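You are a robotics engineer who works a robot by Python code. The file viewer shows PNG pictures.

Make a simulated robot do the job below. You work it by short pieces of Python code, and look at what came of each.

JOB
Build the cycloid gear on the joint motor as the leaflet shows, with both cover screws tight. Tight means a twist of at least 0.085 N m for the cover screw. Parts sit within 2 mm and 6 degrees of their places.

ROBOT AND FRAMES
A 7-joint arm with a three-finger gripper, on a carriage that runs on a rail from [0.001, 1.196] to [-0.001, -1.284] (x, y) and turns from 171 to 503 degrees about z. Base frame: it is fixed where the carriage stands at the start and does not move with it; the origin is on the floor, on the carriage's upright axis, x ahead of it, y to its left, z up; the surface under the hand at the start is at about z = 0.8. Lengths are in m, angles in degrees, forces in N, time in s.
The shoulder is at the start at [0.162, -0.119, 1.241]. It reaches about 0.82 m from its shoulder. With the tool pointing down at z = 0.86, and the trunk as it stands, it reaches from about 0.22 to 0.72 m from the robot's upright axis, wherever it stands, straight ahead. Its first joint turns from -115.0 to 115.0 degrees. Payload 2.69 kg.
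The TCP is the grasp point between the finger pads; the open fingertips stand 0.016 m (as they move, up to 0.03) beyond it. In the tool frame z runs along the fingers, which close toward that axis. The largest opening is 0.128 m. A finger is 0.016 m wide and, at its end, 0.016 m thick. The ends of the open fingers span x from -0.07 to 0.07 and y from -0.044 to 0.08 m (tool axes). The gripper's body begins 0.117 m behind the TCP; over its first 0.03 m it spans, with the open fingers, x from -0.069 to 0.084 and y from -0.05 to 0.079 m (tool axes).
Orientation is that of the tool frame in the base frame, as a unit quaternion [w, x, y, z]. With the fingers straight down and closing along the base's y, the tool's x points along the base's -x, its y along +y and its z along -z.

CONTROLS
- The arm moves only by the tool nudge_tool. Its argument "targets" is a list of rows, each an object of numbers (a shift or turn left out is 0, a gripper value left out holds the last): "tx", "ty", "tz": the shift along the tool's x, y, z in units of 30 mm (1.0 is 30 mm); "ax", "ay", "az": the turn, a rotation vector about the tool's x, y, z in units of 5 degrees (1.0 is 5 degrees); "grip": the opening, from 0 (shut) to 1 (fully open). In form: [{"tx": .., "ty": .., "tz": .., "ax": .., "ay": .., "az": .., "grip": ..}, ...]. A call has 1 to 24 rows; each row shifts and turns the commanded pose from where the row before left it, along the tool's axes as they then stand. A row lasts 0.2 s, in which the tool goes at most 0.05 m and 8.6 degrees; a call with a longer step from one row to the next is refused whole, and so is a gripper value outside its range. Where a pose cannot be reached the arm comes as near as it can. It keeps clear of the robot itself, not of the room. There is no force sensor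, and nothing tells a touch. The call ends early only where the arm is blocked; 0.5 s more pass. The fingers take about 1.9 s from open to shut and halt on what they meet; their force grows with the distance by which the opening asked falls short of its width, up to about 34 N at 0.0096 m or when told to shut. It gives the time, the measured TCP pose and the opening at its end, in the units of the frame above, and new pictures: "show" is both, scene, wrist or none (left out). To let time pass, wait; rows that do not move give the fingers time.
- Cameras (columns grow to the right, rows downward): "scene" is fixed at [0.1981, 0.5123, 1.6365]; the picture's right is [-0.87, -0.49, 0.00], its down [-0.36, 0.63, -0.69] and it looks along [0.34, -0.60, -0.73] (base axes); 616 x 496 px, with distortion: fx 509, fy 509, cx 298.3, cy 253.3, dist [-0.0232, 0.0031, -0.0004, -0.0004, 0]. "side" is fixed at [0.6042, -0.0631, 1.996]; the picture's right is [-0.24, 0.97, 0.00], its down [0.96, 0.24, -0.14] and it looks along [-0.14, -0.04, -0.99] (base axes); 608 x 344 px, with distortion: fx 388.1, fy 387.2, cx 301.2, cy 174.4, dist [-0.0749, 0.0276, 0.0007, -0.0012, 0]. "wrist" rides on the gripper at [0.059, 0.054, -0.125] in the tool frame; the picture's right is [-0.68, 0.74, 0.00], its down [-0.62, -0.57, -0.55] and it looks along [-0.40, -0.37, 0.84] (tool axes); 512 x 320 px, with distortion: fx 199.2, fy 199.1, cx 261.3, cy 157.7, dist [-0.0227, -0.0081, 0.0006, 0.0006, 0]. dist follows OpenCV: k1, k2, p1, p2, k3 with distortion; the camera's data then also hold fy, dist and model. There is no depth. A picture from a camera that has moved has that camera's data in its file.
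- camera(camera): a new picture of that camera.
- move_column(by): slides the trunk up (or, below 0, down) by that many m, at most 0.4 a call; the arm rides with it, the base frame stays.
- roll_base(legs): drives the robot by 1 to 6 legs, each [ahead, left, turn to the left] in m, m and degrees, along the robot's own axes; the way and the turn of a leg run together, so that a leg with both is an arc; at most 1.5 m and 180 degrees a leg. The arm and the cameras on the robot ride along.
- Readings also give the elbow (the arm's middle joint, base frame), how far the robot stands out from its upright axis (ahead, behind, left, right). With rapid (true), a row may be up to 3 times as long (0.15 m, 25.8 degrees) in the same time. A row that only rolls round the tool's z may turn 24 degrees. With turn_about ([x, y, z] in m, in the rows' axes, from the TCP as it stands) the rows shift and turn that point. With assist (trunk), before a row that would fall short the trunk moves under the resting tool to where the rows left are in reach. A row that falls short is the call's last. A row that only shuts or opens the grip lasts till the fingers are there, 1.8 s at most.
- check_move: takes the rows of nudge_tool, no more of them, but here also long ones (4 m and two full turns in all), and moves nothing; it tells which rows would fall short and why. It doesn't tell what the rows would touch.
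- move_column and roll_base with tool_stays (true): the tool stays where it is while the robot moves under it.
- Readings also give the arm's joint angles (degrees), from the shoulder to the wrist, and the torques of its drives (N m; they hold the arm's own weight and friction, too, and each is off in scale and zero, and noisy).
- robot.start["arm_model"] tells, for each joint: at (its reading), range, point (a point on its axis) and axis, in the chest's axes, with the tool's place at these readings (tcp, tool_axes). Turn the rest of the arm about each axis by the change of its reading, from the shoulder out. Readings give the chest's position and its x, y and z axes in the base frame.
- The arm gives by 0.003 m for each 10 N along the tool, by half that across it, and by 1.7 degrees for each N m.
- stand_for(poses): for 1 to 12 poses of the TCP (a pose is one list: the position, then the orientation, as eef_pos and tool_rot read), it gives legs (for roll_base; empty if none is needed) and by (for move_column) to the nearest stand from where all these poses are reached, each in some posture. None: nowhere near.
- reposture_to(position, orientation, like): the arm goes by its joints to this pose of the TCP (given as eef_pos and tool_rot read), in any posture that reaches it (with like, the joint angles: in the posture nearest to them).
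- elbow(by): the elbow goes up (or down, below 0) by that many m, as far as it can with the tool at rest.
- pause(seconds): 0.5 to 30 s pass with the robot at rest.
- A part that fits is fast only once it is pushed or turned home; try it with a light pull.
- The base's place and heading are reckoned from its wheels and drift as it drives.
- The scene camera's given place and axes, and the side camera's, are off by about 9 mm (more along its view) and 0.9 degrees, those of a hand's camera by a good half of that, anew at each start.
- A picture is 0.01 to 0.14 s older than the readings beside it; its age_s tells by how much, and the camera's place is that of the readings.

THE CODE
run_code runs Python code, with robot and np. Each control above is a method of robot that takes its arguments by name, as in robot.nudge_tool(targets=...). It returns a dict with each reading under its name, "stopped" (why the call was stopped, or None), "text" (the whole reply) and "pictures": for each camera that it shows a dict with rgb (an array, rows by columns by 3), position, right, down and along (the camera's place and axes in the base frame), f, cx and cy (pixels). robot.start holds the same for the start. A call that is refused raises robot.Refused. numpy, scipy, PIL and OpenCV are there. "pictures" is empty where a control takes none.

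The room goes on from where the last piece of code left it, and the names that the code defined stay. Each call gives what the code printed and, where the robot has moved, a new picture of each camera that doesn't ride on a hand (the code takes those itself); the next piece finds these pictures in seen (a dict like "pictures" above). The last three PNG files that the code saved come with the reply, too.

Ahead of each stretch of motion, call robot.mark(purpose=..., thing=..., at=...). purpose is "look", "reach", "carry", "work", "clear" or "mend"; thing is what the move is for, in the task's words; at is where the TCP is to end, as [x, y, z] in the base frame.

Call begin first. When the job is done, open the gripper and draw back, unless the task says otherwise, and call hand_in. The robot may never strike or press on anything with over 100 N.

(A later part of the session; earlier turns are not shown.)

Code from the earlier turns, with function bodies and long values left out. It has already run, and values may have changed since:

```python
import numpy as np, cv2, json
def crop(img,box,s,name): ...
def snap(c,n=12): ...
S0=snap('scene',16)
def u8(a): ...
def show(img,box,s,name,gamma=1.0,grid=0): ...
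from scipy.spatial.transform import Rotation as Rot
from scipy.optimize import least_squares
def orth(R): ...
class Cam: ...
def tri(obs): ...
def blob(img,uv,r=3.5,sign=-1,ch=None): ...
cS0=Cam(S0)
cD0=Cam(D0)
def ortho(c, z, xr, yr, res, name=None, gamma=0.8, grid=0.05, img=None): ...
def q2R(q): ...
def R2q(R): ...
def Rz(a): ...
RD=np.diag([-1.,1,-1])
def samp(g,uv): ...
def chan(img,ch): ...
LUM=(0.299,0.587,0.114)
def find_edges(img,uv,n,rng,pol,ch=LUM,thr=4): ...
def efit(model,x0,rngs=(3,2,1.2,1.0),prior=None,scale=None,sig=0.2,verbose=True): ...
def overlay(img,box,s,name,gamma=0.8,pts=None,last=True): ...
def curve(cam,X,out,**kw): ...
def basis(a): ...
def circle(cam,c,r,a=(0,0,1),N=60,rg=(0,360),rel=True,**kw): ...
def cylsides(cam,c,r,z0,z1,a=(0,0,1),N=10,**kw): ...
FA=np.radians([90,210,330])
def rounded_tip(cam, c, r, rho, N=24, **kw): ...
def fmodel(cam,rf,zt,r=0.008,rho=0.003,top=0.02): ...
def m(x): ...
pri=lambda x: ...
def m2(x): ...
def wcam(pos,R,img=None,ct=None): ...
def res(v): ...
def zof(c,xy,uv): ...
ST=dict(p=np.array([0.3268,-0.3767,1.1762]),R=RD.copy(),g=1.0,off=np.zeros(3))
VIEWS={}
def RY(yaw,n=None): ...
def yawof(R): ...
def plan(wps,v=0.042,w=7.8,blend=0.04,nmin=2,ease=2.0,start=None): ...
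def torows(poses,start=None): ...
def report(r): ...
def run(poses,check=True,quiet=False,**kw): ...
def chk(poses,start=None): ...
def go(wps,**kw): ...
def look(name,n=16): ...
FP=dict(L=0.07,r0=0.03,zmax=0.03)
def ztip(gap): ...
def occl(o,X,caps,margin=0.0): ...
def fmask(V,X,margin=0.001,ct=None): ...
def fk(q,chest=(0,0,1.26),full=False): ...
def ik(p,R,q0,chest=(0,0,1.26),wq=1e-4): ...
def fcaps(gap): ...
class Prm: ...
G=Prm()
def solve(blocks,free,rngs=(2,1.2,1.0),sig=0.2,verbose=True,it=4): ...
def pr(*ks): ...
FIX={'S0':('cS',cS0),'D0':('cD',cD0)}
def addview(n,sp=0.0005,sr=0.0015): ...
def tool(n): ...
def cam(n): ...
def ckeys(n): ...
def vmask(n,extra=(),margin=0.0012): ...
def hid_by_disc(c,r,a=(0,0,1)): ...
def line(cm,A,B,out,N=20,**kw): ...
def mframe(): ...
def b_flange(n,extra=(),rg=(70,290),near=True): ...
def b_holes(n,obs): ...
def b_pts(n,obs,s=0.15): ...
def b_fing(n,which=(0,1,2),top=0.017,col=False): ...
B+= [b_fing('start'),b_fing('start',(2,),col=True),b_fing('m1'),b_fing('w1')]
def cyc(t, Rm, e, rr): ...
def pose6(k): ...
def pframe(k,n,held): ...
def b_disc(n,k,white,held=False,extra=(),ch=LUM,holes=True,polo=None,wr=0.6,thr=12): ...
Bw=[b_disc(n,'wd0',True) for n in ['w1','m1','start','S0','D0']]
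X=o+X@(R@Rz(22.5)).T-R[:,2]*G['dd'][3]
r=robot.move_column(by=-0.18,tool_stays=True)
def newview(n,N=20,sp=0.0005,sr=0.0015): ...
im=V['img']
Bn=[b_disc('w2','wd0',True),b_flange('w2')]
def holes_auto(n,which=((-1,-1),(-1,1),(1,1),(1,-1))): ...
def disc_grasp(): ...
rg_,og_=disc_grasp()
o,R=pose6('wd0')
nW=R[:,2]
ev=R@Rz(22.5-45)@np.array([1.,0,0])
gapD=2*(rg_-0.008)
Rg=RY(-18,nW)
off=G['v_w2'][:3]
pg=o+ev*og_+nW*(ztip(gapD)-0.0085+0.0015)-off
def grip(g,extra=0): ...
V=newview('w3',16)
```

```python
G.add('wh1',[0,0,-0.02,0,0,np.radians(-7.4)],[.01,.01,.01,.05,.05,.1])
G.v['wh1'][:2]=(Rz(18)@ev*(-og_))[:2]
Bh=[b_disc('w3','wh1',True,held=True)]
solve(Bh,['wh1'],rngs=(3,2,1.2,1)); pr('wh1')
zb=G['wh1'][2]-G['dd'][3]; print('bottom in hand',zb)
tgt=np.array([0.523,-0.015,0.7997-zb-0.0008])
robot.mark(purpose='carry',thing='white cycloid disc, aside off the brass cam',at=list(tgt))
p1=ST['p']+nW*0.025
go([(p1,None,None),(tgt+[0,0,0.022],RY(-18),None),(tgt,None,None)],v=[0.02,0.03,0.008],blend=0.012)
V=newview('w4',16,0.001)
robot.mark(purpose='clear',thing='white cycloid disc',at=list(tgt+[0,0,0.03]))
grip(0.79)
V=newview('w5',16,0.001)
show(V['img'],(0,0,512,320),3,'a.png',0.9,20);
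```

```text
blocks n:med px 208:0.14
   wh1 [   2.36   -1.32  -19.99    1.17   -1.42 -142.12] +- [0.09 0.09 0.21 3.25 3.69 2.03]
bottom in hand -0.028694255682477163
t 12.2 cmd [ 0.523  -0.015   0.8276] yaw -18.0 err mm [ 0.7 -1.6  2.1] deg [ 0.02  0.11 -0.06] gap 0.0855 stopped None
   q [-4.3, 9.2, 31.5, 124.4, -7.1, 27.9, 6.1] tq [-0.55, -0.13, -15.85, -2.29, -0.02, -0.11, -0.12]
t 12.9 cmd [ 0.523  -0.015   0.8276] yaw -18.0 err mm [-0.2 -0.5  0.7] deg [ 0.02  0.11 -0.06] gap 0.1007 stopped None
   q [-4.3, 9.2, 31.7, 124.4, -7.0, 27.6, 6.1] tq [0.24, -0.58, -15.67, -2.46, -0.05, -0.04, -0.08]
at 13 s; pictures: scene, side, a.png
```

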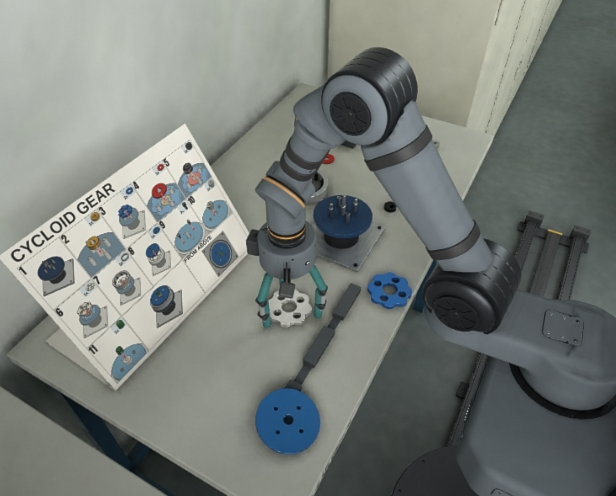

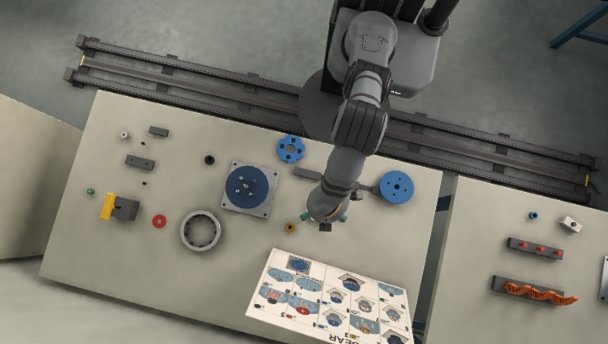

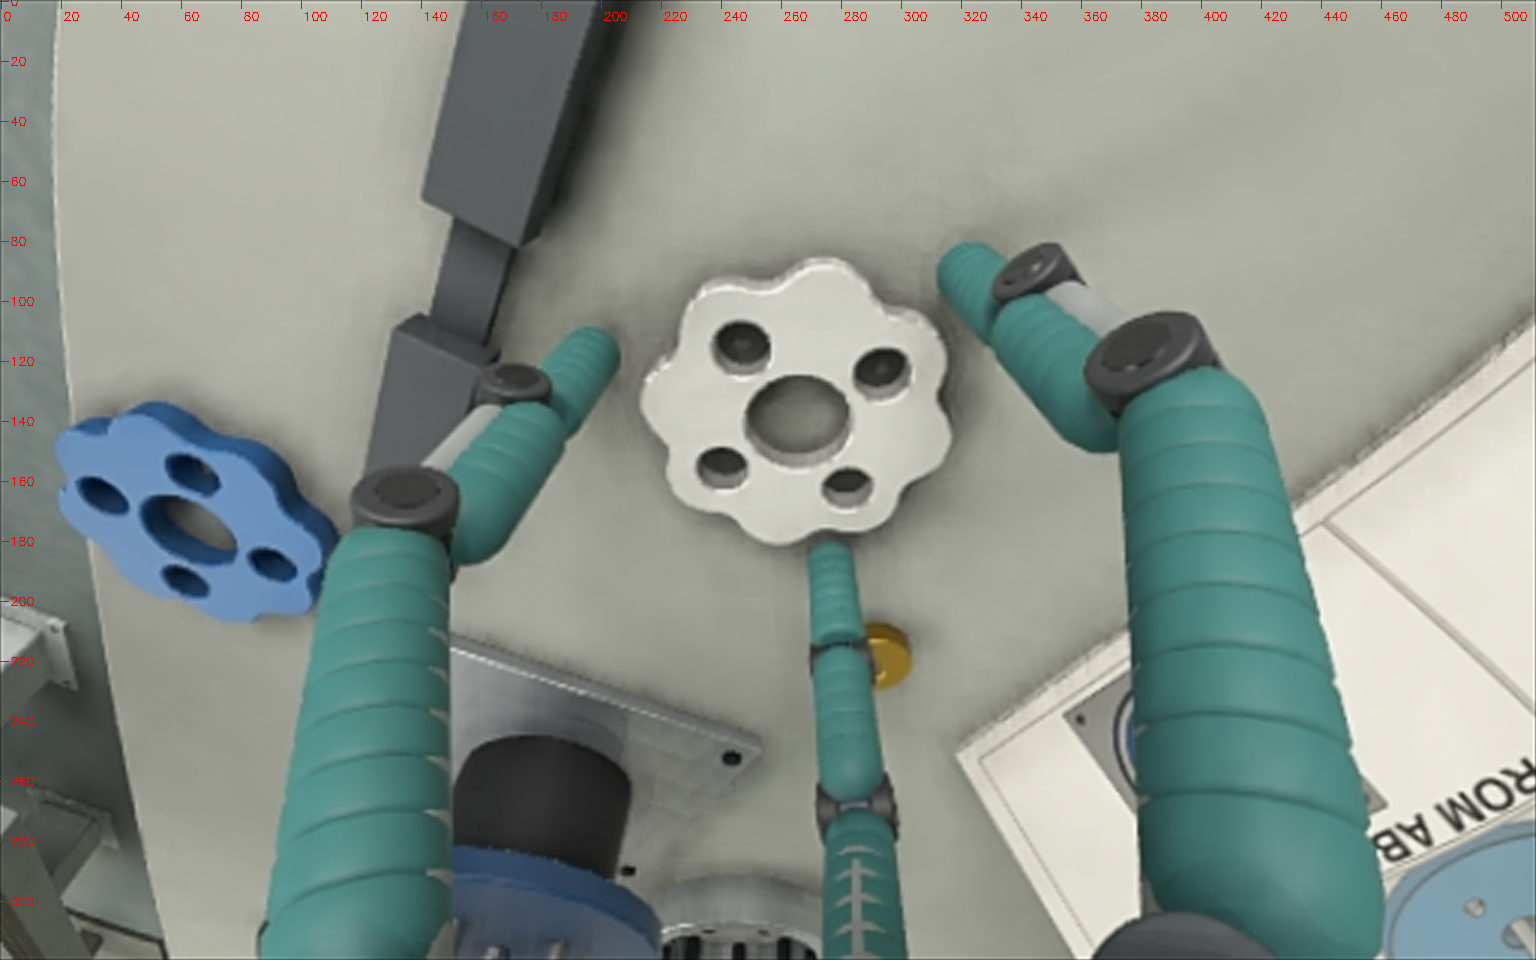

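```python
def newfix(n,c,N=12):
    p=snap(c,N); base=(cS0 if c=='scene' else cD0).copy(); base.img=p['rgb']; FIX[n]=('cS' if c=='scene' else 'cD',base); return base
newfix('D1','side'); newfix('S1','scene')
G.add('wd1',[0.526,-0.017,0.8085,0,0,np.radians(-26.1)],[.01,.01,.01,1e-4,1e-4,.1])
G.add('wh2',G['wh1'],[.01,.01,.01,.05,.05,.1])
solve([b_disc('w4','wh2',True,held=True)],['wh2'],rngs=(2,1.2,1)); pr('wh1','wh2')
Bw5=[b_disc('w5','wd1',True),b_holes('w5',holes_auto('w5')),b_fing('w5',(0,2))]
solve(Bw5,['wd1','zt_w5'],rngs=(3,2,1.2)); solve(Bw5,['wd1','v_w5','zt_w5'],rngs=(1.2,1)); pr('wd1','v_w5','zt_w5'); print(ztip(0.1007))
ortho(cam('D1'),0.808,(0.57,0.64),(-0.13,-0.06),0.0001,'a.png',0.8,0.01)
ortho(cam('w5'),0.808,(0.57,0.64),(-0.13,-0.06),0.0001,'b.png',0.8,0.01)
ortho(cam('w3'),0.808,(0.57,0.64),(-0.13,-0.06),0.0001,'c.png',0.5,0.01);
```

```text
blocks n:med px 209:0.15
   wh1 [   2.36   -1.32  -19.99    1.17   -1.42 -142.12] +- 
   wh2 [   2.34   -1.13  -19.57    2.57    1.94 -144.36] +- [0.09 0.09 0.2  3.4  3.64 2.18]
blocks n:med px 236:0.14 4:0.98 29:0.10
blocks n:med px 236:0.14 4:0.04 29:0.10
   wd1 [ 524.37  -16.77  809.25    0.     -0.   -459.03] +- [0.39 0.62 0.48 0.1  0.1  2.03]
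   v_w5 [-0.69  0.01  0.5  -0.98  0.12 -0.32] +- [0.39 0.61 0.48 1.07 1.35 1.13]
   zt_w5 [24.57 -0.08] +- [0.25 0.07]
0.024002167932031804
at 13 s; pictures: a.png, b.png, c.png
```

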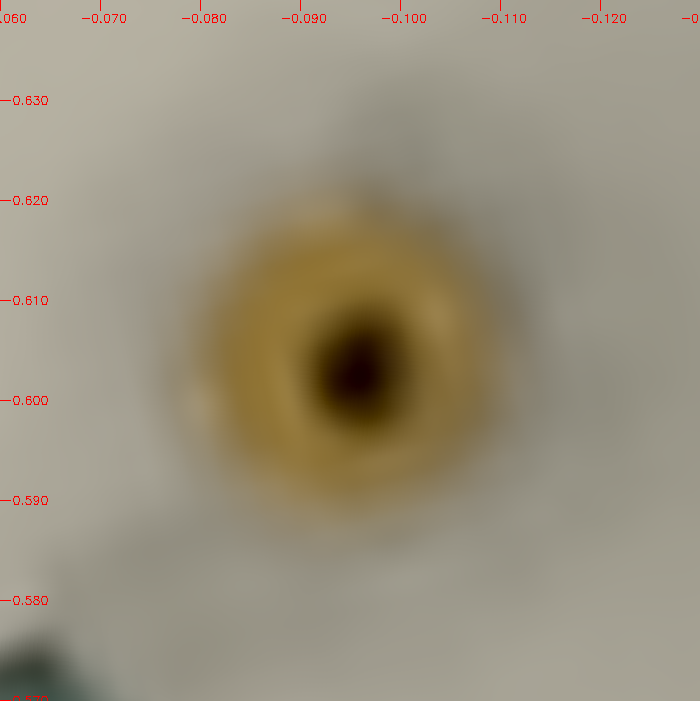

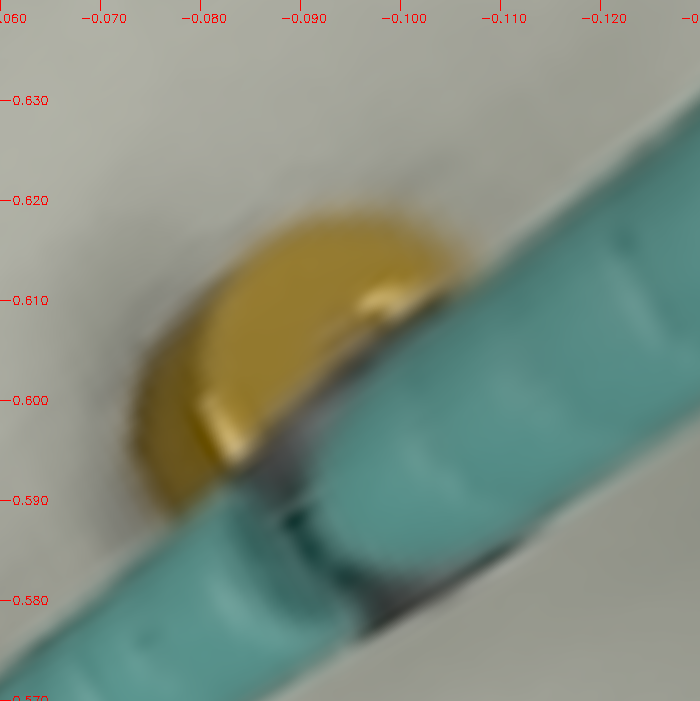

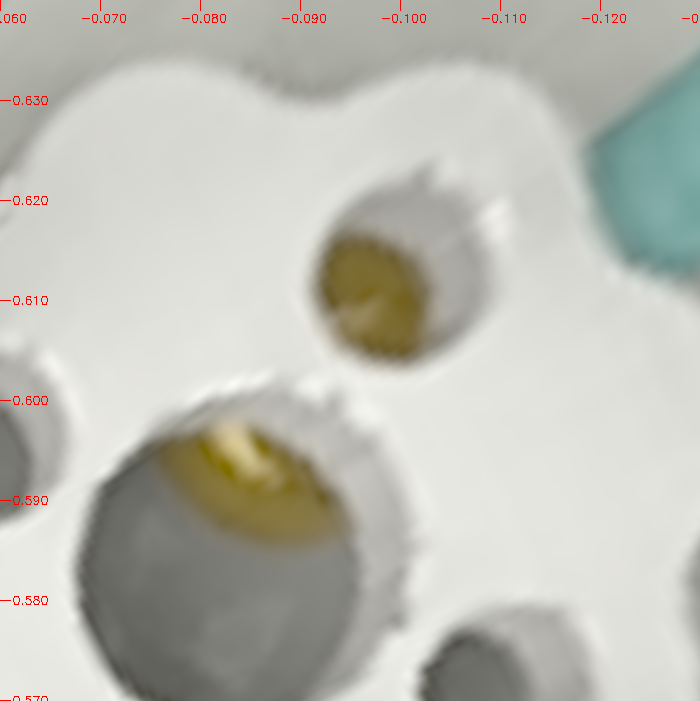

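```python
pre=np.array([0.6045,-0.0952,0.846])
robot.mark(purpose='reach',thing='brass cam',at=[0.6045,-0.0952,0.834])
go([(ST['p']+[0,0,0.028],None,None),(pre+[-0.004,0.004,0.014],RY(-24),0.45),(pre,RY(-25),0.40)],v=[0.02,0.03,0.012],blend=0.012)
V=newview('b1',30,0.001)
show(V['img'],(0,0,512,320),3,'a.png',0.9,20)
ortho(cam('b1'),0.808,(0.58,0.63),(-0.12,-0.07),0.00005,'b.png',0.7,0.01);
```

```text
t 15.5 cmd [ 0.6045 -0.0952  0.846 ] yaw -25.0 err mm [-0.6  0.5  2.4] deg [0.05 0.22 0.04] gap 0.0509 stopped None
   q [3.9, 8.5, 40.8, 96.6, -13.0, 49.9, -0.7] tq [0.02, -0.41, -19.68, -3.25, -0.05, -0.07, -0.06]
at 16 s; pictures: scene, side, a.png, b.png
```

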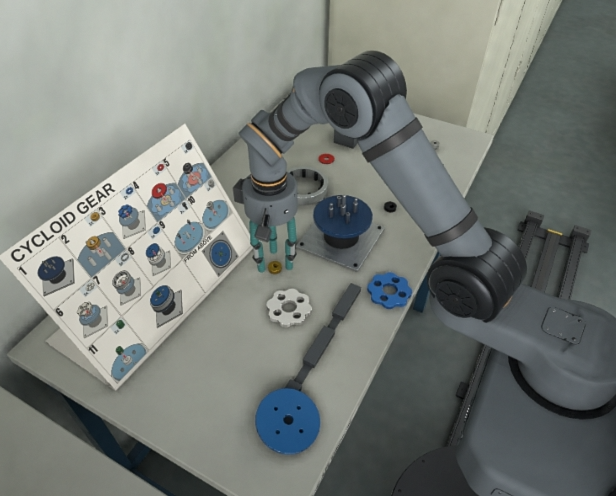

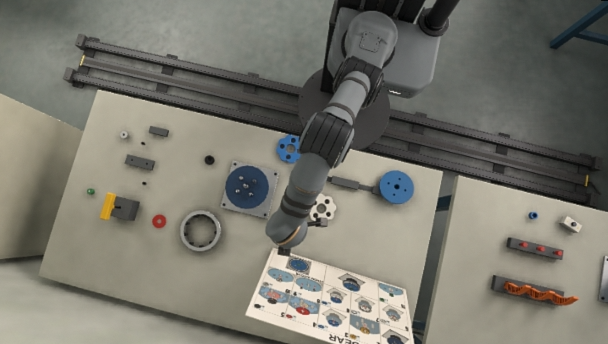

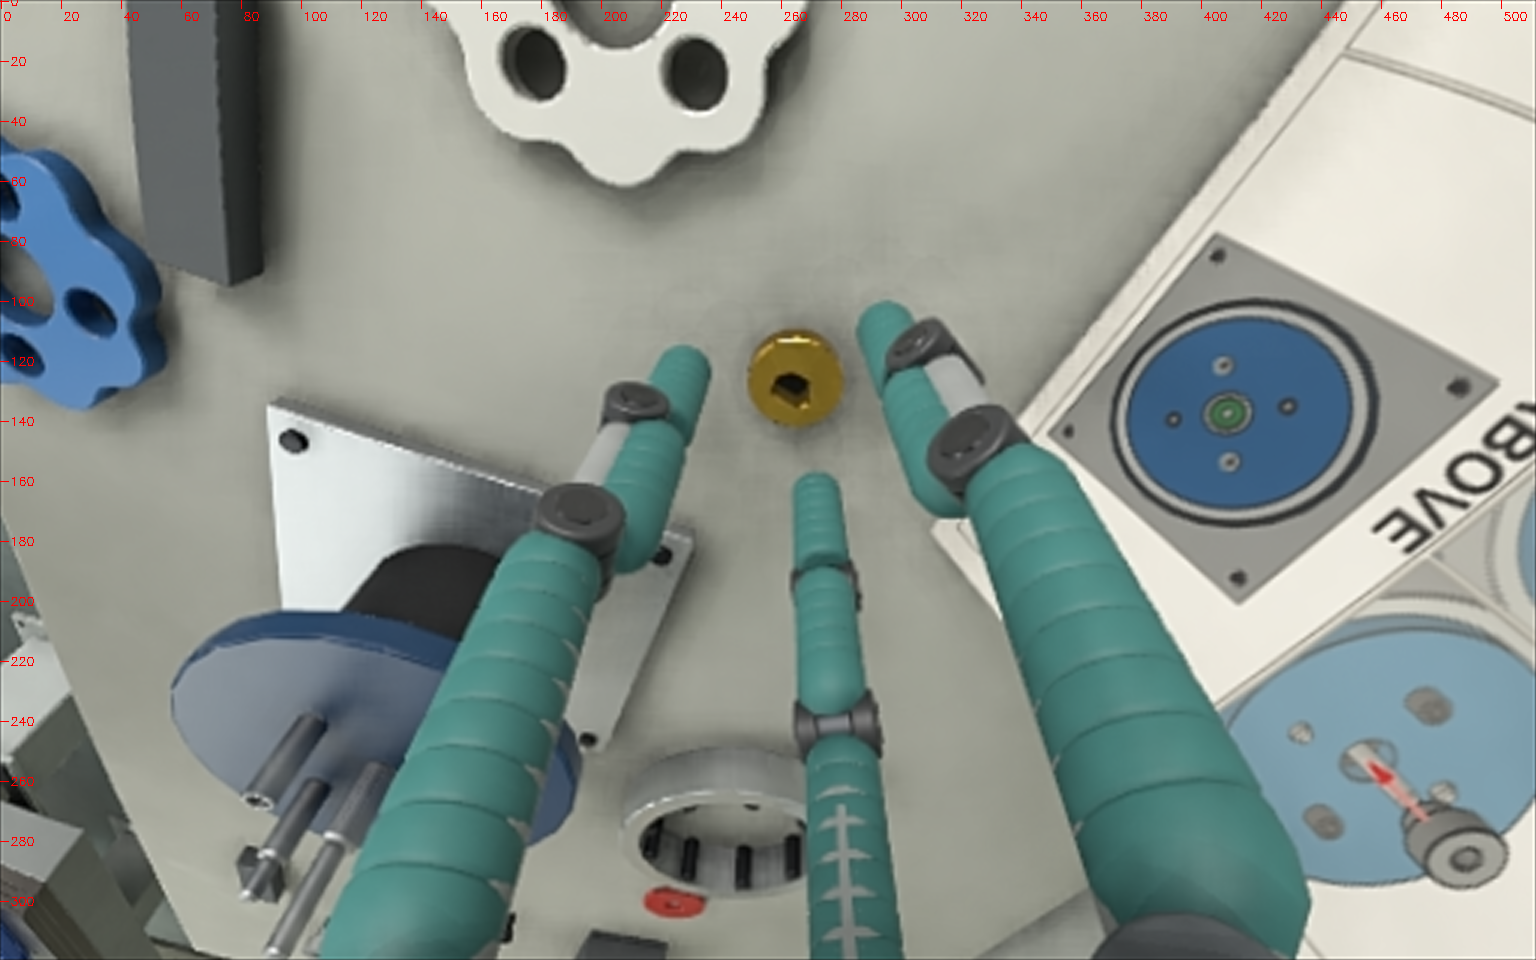

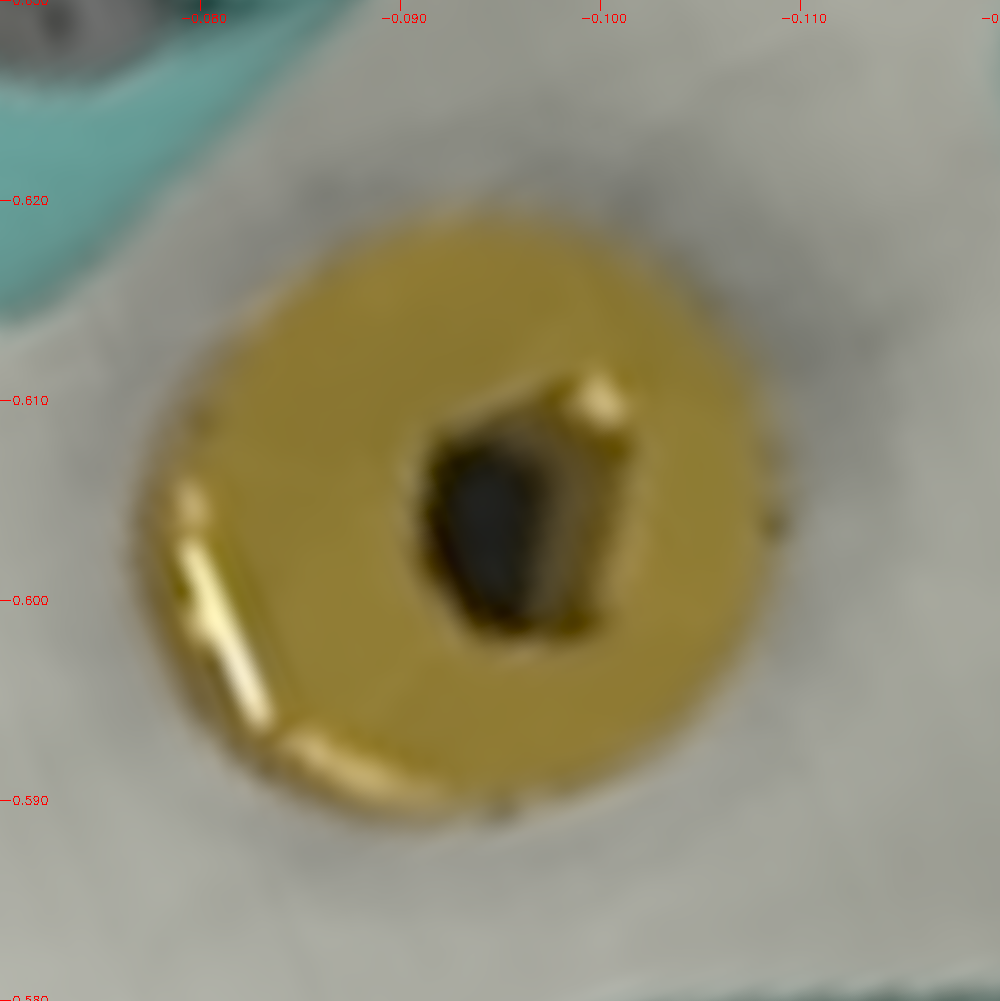

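```python
G.add('cd',[0.015,0.008,0.003,0.0063,0.0043],[0.0005,0.001,0.0002,0.0005,0.0008]) # r, thickness, ecc, bore r, flat distance
BR=(0.5,0.3,-0.8)
def b_cam(n,k,brass,held=False,extra=(),bore=True,outer=True,thr=8,polo=None,cho=None):
    # local +x = normal of the flat (from the bore's axis to the flat)
    def fn(G):
        cm=cam(n); o,R=pframe(k,n,held); d=G['cd']; mk=vmask(n,extra); L=[]; a=R[:,2]
        ch=(BR if brass else LUM) if cho is None else cho; sg=(-1 if brass else 1) if polo is None else polo
        def facing(X,N): v=cm.p-X; return (v*N).sum(1)/np.linalg.norm(v,axis=1)
        th=np.linspace(0,2*np.pi,72,endpoint=False); u=np.stack([np.cos(th),np.sin(th),0*th],1)@R.T
        if outer:
            X=o+d[0]*u-a*0.0003; f=facing(X,u)
            L.append(curve(cm,X,u,pol=sg,ch=ch,thr=thr,w=0.6,mask=lambda X,f=f:mk(X)&(f<0)))
            L.append(curve(cm,X-a*(d[1]-0.0006),u,pol=sg,ch=ch,thr=thr,w=0.6,mask=lambda X,f=f:mk(X)&(f>0.03)))
        if bore:
            c=o+R[:,0]*d[2]*(1 if brass else -1); t0=np.arccos(d[4]/d[3]); th=np.linspace(t0+0.15,2*np.pi-t0-0.15,30); u=np.stack([np.cos(th),np.sin(th),0*th],1)@R.T
            h=np.sqrt(d[3]**2-d[4]**2)*0.75
            for X,N in [(c+d[3]*u,-u),(c+R[:,0]*d[4]+np.linspace(-h,h,12)[:,None]*R[:,1],np.tile(-R[:,0],(12,1)))]:
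                f=facing(X,N)
                L.append(curve(cm,X,N,pol=-1,thr=thr*0.6,w=0.6,rmax=1.5,mask=lambda X,f=f:mk(X)))
                L.append(curve(cm,X-a*d[1],N,pol=-1,thr=thr*0.6,w=0.4,rmax=1.2,mask=lambda X,f=f,c=c:mk(X)&(f>0.2)&~hid_by_disc(c,d[3]-0.001,a)(cm,X)))
        return L
    return (ckeys(n)+[k,'cd'],fn)
im=VIEWS['b1']['img']
Bb1=[b_holes('b1',{(-1,1):blob(im,(97.7,146.7),6.5),(1,-1):blob(im,(196,246.3),4.2)}),b_flange('b1',rg=(70,140),near=False),b_flange('b1',rg=(220,290),near=False),b_disc('b1','wd1',True),b_fing('b1')]
solve(Bb1,['v_b1','zt_b1'],rngs=(3,2,1.2))
ALL=B+Bw+Bn+Bw5+Bb1
free=[k for k in G.v if k not in('wh1','wh2','cd')]
solve(ALL,free,rngs=(1.2,1),verbose=False)
pr('he','mot','mdim','dd','wd1','zt_b1','v_start','v_m1','v_w1','v_w2','v_w5','v_b1')
G.add('br0',[0.6045,-0.0945,0.8085,0,0,np.radians(-100)],[.01,.01,.0007,1e-4,1e-4,.5])
solve([b_cam('b1','br0',True,bore=False)],['br0'],rngs=(2,1.2))
solve([b_cam('b1','br0',True)],['br0','cd'],rngs=(1.5,1.2,1)); pr('br0','cd'); print(np.degrees(G['br0'][5]))
overlay(im,(240,104,290,148),22,'a.png',0.7); show(im,(240,104,290,148),22,'b.png',0.7); show(im,(50,215,150,320),10,'c.png',0.8,10);
```

```text
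blocks n:med px 4:0.62 70:0.18 0:0.00 91:0.13 118:0.11
   he [-3.99  3.88 -4.7   2.94 -1.47  2.37] +- [0.18 0.39 0.72 0.9  1.01 0.49]
   mot [ 519.82 -244.43  872.47   -2.82] +- [0.36 0.4  0.82 0.97]
   mdim [63.54 65.27 64.93  8.47] +- [0.09 0.13 0.09 0.25]
   dd [42.3   2.86  5.43  8.77 27.45  7.83 15.4 ] +- [0.08 0.03 0.29 0.19 0.06 0.04 0.05]
   wd1 [ 524.83  -17.28  808.37    0.     -0.   -458.95] +- [0.39 0.43 0.88 0.1  0.1  1.63]
   zt_b1 [30.46  0.01] +- [0.36 0.1 ]
   v_start [ 0.26 -0.42 -0.01 -1.44 -0.62 -2.41] +- [0.43 0.43 0.44 1.01 1.08 0.81]
   v_m1 [ 0.08 -0.16  0.08  1.69 -1.06  1.17] +- [0.31 0.31 0.31 1.01 1.16 0.83]
   v_w1 [-0.07  0.77 -0.21  0.33  0.65 -1.06] +- [0.33 0.35 0.34 1.06 1.11 0.92]
   v_w2 [-0.09  0.72  0.63 -1.98  0.96 -1.34] +- [0.35 0.36 0.38 1.44 1.55 1.14]
   v_w5 [-0.29 -0.36 -0.21 -1.46  0.05 -0.55] +- [0.36 0.41 0.41 1.04 1.35 0.96]
   v_b1 [-0.91 -0.53  0.93  1.89 -0.29  1.91] +- [0.36 0.36 0.4  1.11 1.18 0.95]
blocks n:med px 70:0.15
blocks n:med px 127:0.15
   br0 [  603.84   -95.12   808.36     0.      -0.   -1857.64] +- [ 0.15  0.31  0.69  0.1   0.1  32.98]
   cd [14.64  7.63  2.75  6.09  3.63] +- [0.09 0.48 0.13 0.09 0.15]
-106.4346639406911
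at 16 s; pictures: a.png, b.png, c.png
```

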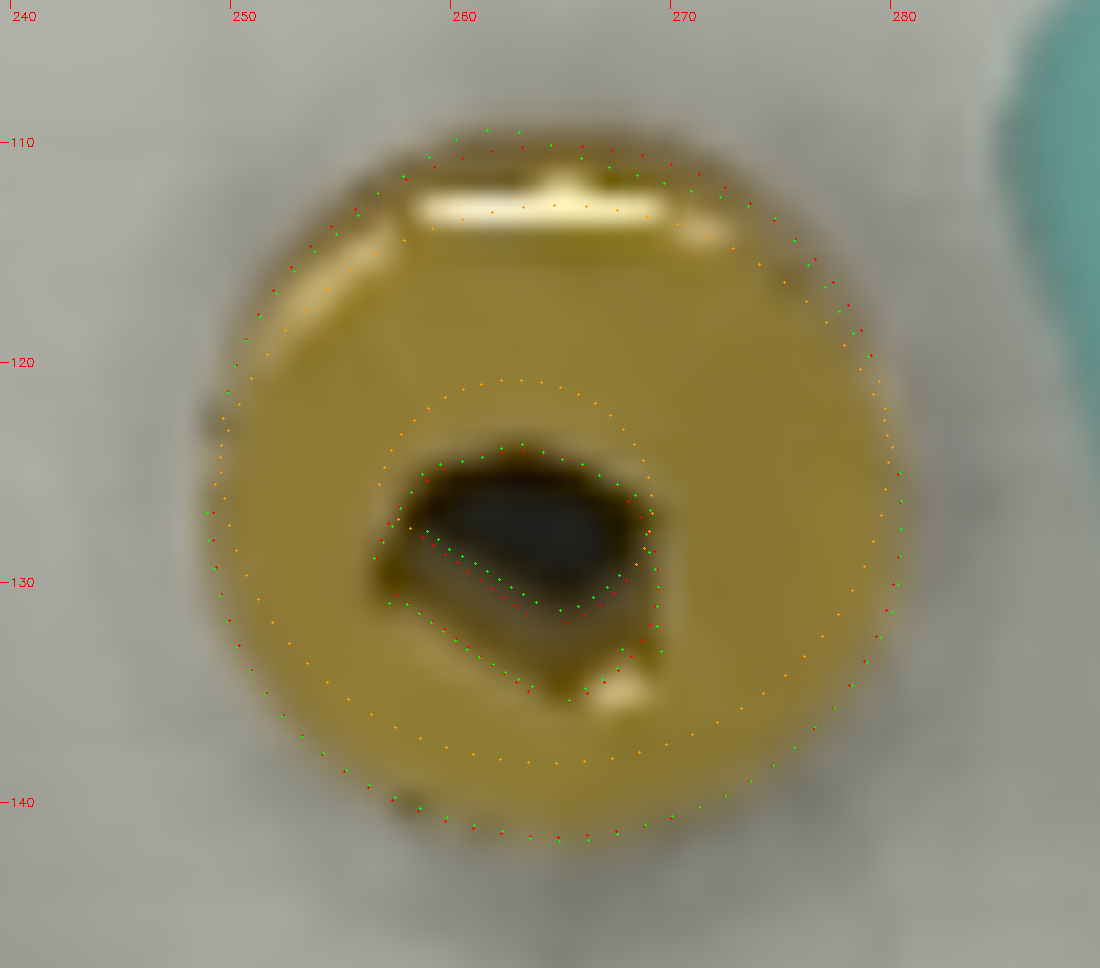

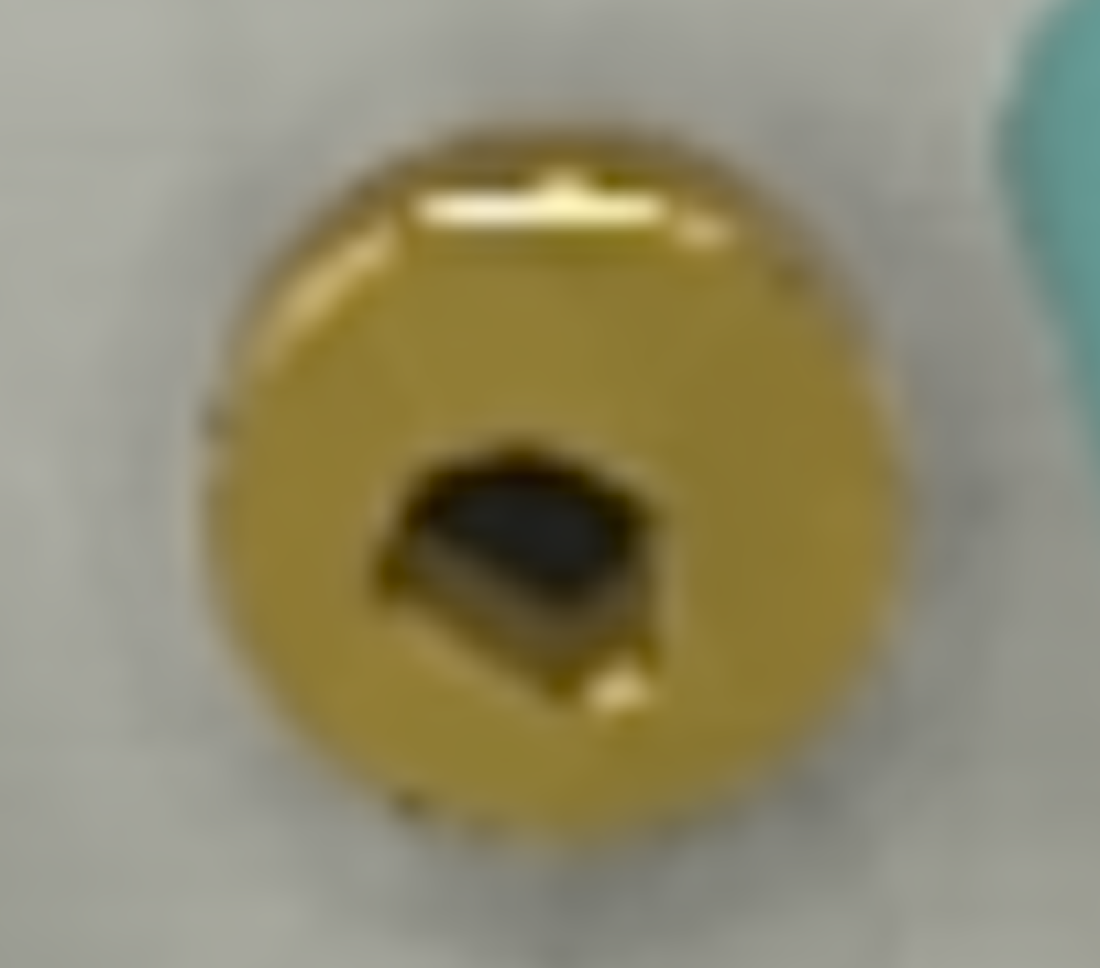

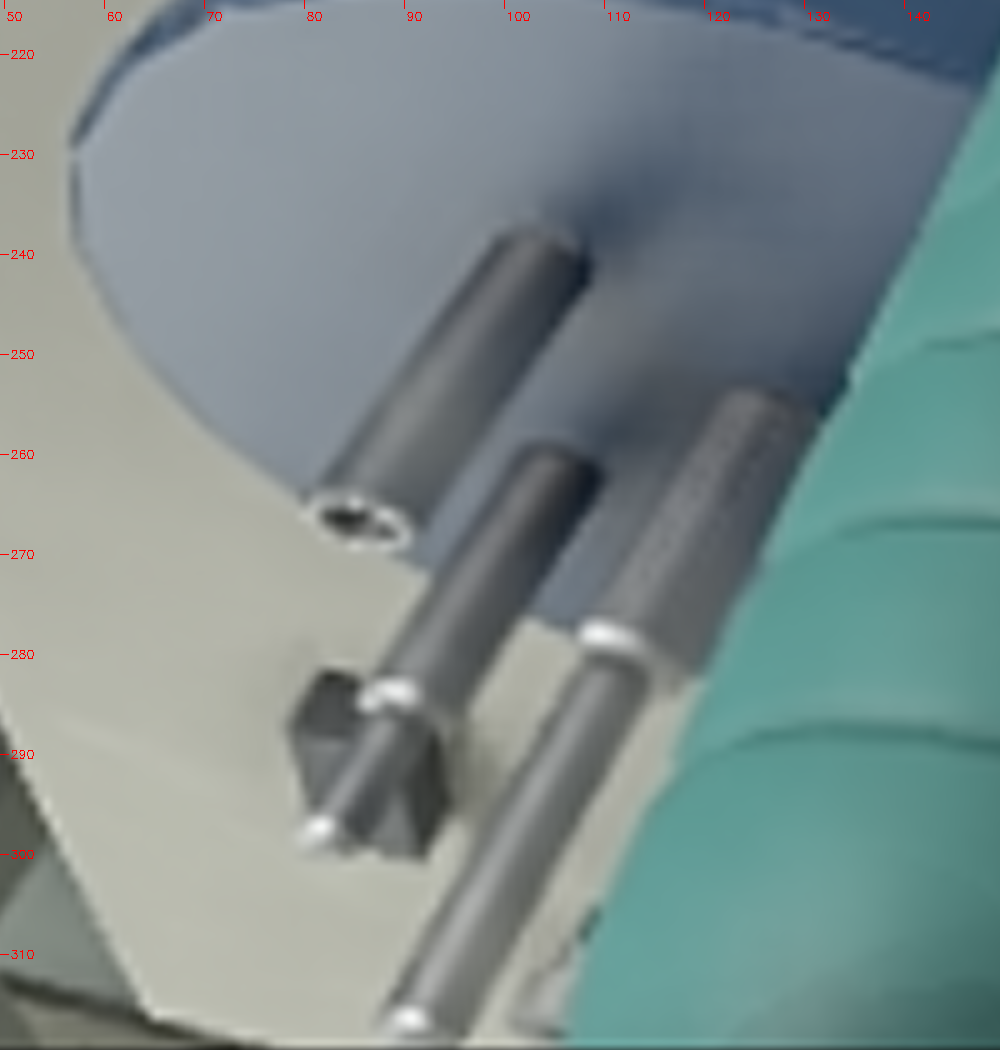

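```python
G.add('pin',[0.0275,0.025,0.036,0.0245,0.052],[0.0003,0.003,0.003,0.003,0.003]) # circle, pin top, stud top, shaft shoulder, shaft top
G.add('pr',[0.0045,0.0027,0.006,0.0035],[0.0005,0.0005,0.0005,0.0005]) # pin r, stud r, shaft r, thin r
PA={'s++':45,'t-+':135,'s--':225,'t+-':315}
def pinpos(k):
    o,R=mframe()
    if k=='sh': return o
    a=np.radians(PA[k]); return o+R@np.array([np.cos(a),np.sin(a),0])*G['pin'][0]
Z=np.array([0,0,1.])
def wire(n):
    cm=cam(n); h=G['pin']; r=G['pr']; L=[]
    for k in PA:
        L+=[circle(cm,pinpos(k)+Z*h[1],r[0],N=24)['uv'],circle(cm,pinpos(k),r[0],N=12,rg=(-90,90))['uv']]
        if k[0]=='s': L.append(circle(cm,pinpos(k)+Z*h[2],r[1],N=20)['uv'])
    o=pinpos('sh'); L+=[circle(cm,o+Z*h[3],r[2],N=30)['uv'],circle(cm,o+Z*h[4],r[3],N=24)['uv'],circle(cm,o,r[2],N=15,rg=(-90,90))['uv']]
    return L
def b_tops(n,obs,s=0.3):
    def fn(G):
        cm=cam(n); h=G['pin']; return [dict(uv=cm.proj(pinpos(k)+Z*(h[4] if k=='sh' else h[2] if k[0]=='s' else h[1])),obs=np.array(uv),s=s) for k,uv in obs.items()]
    return (ckeys(n)+['mot','pin'],fn)
Bp=[b_tops('m1',{'t-+':(255.8,94.1),'t+-':(269.6,142.5),'s++':(290.9,117.6),'s--':(237,131.3),'sh':(263.6,132)}),b_tops('b1',{'t-+':(85.4,266.7),'s--':(82,298.6)},0.5),
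    b_tops('S0',{'t-+':(347.4,213.5),'t+-':(338.7,197),'s++':(330.8,204),'s--':(355.6,199),'sh':(344,196)})]
solve(Bp,['pin'],rngs=(1,)); pr('pin')
for b in Bp: print([np.round(c['uv']-c['obs'],2) for c in b[1](G)])
overlay(VIEWS['b1']['img'],(70,230,140,320),12,'a.png',pts=wire('b1'),last=False)
overlay(VIEWS['m1']['img'],(225,78,300,150),15,'b.png',0.7,pts=wire('m1'),last=False)
overlay(S0['rgb'],(322,190,365,228),24,'c.png',0.7,pts=wire('S0'),last=False);
```

```text
blocks n:med px 10:0.12 4:0.14 10:0.07
   pin [27.57 25.33 35.85 24.5  52.06] +- [0.13 0.27 0.27 3.   0.54]
[array([-0.05,  0.21]), array([-0.02,  0.35]), array([-0.1 , -0.07]), array([-0.23, -0.17]), array([-0.18, -0.32])]
[array([ 0.54, -0.16]), array([0.46, 0.24])]
[array([-0.05,  0.09]), array([-0.02, -0.12]), array([-0.03, -0.18]), array([-0.04, -0.11]), array([-0.34, -0.54])]
at 16 s; pictures: a.png, b.png, c.png
```

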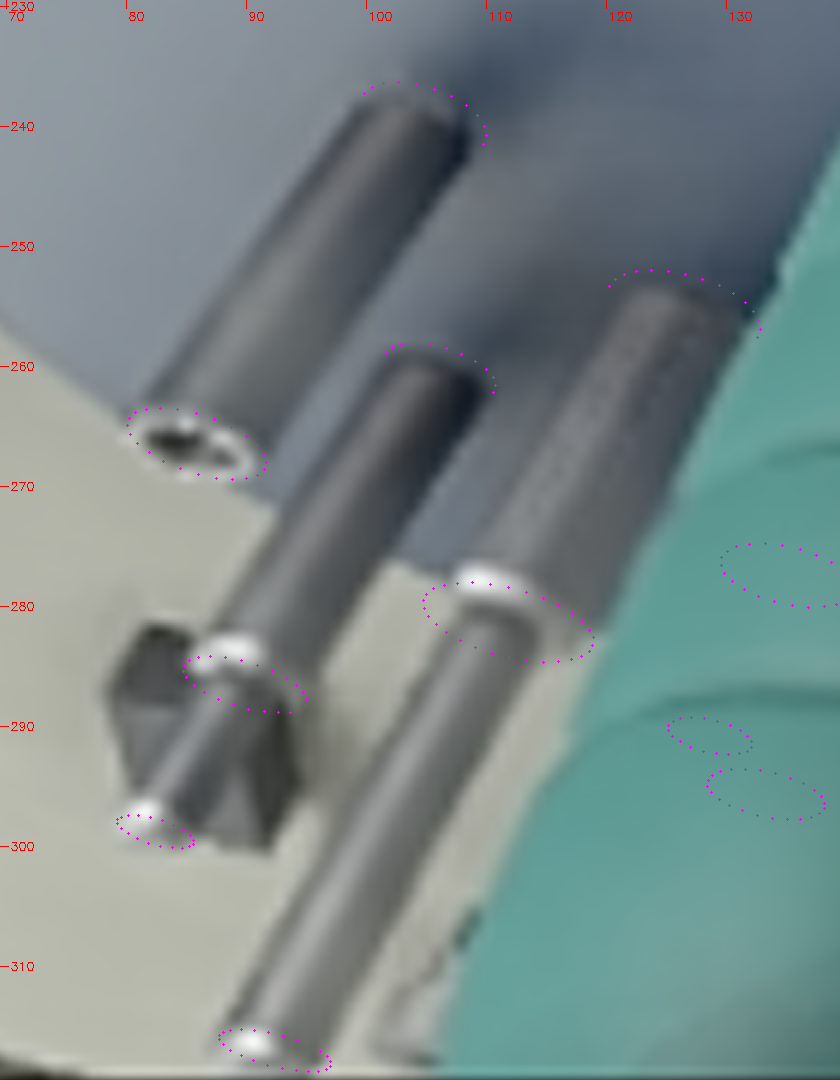

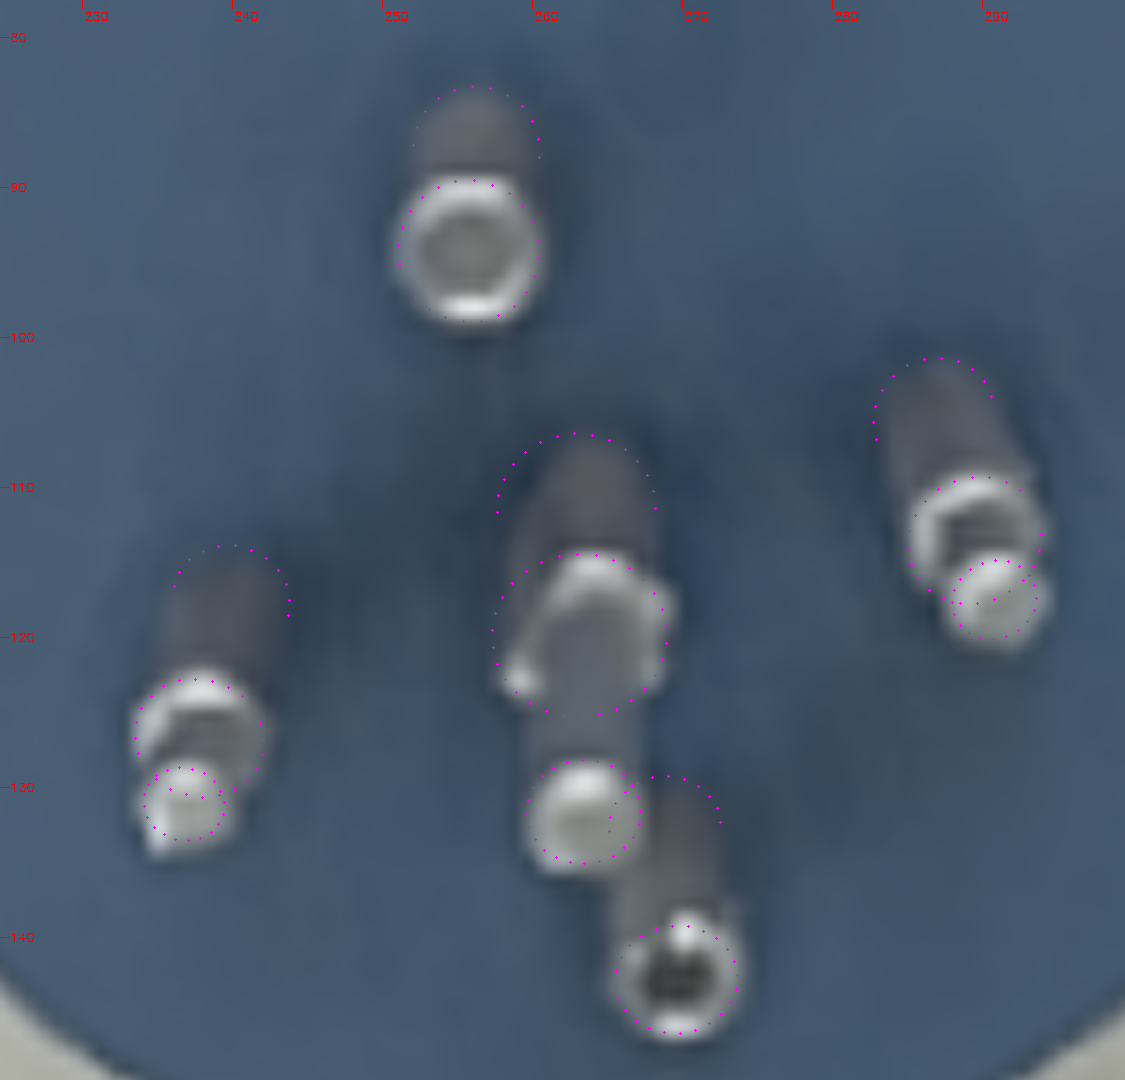

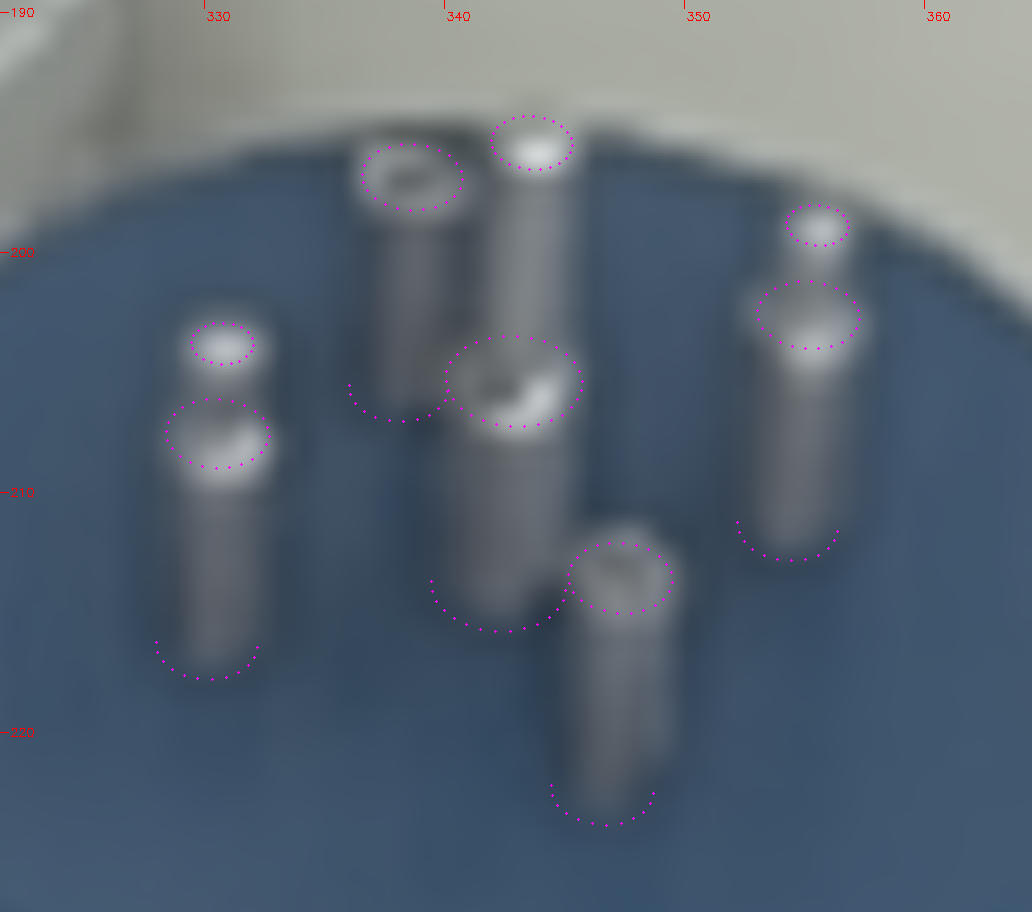

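```python
FP['zmax']=0.0304; FP['L']=0.069
off=G['v_b1'][:3]; o=G['br0'][:3]
pg=np.array([o[0],o[1],0.800+0.004+ztip(0.03)])-off
go([(pg,RY(0),0.30)],v=0.008,w=6)
grip(0.023/0.128)
V=newview('b2',30,0.001)
im=V['img']; show(im,(225,95,305,175),13,'a.png',0.7,10);
```

```text
t 17.2 cmd [ 0.6048 -0.0946  0.8331] yaw -0.0 err mm [0.3 1.1 2. ] deg [-0.23  0.11  0.  ] gap 0.0393 stopped None
   q [6.7, 4.1, 42.3, 97.5, -12.6, 46.7, -22.7] tq [0.46, -0.78, -18.89, -3.32, -0.04, -0.11, -0.07]
t 17.9 cmd [ 0.6048 -0.0946  0.8331] yaw -0.0 err mm [0.1 0.8 1.9] deg [-0.23  0.11  0.  ] gap 0.0292 stopped None
   q [6.7, 4.1, 42.3, 97.7, -12.6, 46.6, -22.7] tq [-0.52, -0.61, -18.88, -3.46, -0.06, -0.02, -0.03]
at 18 s; pictures: scene, side, a.png
```

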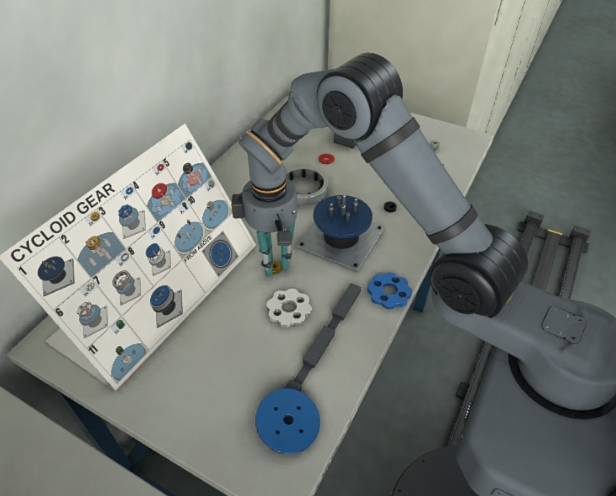

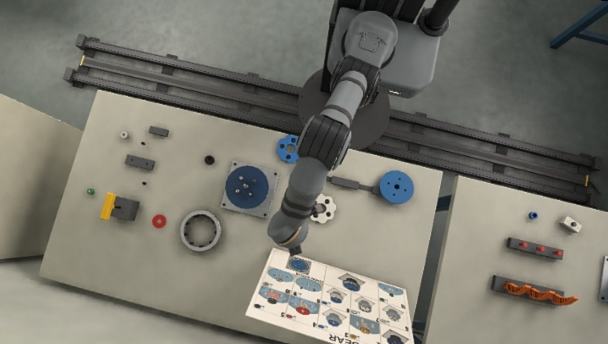

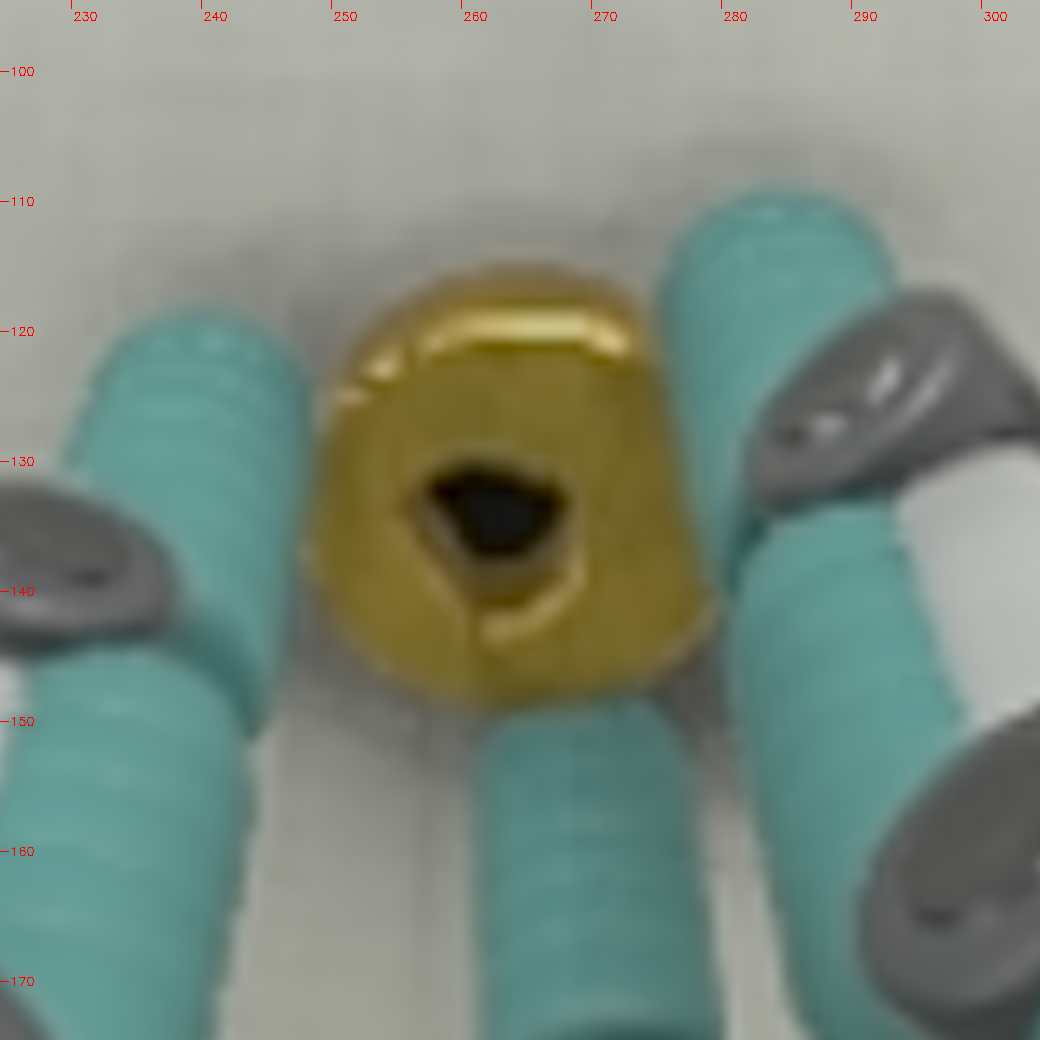

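```python
o,_=mframe()
hov=np.array([o[0]+0.0029,o[1],o[2]+0.052+0.004+0.034])-np.array([-0.0004,-0.0002,0.0008])
robot.mark(purpose='carry',thing='brass cam onto the motor shaft',at=[hov[0],hov[1],0.928])
p=ST['p']
ps=plan([(p+[0,0,0.06],RY(-10),None),([0.575,-0.15,0.975],RY(-45),None),(hov+[0,0,0.016],RY(-75),None),(hov,None,None)],v=[0.03,0.04,0.035,0.008],blend=[0.03,0.04,0.01])
print(len(ps),chk(ps)['text']); run(ps)
V=newview('b3',30,0.001); im=V['img']
show(im,(0,0,512,320),3,'a.png',0.9,20); show(im,(215,70,315,170),11,'b.png',0.7,10);
```

```text
15 every row is in reach
t 21.2 cmd [ 0.5231 -0.2442  0.9617] yaw -75.0 err mm [-1.2  0.8  2. ] deg [-0.09  0.07  0.27] gap 0.0292 stopped None
   q [12.6, 21.5, 25.0, 94.5, -19.8, 71.2, 21.0] tq [-0.68, -0.43, -17.34, -3.98, -0.05, -0.14, -0.03]
at 21 s; pictures: scene, side, a.png, b.png
```

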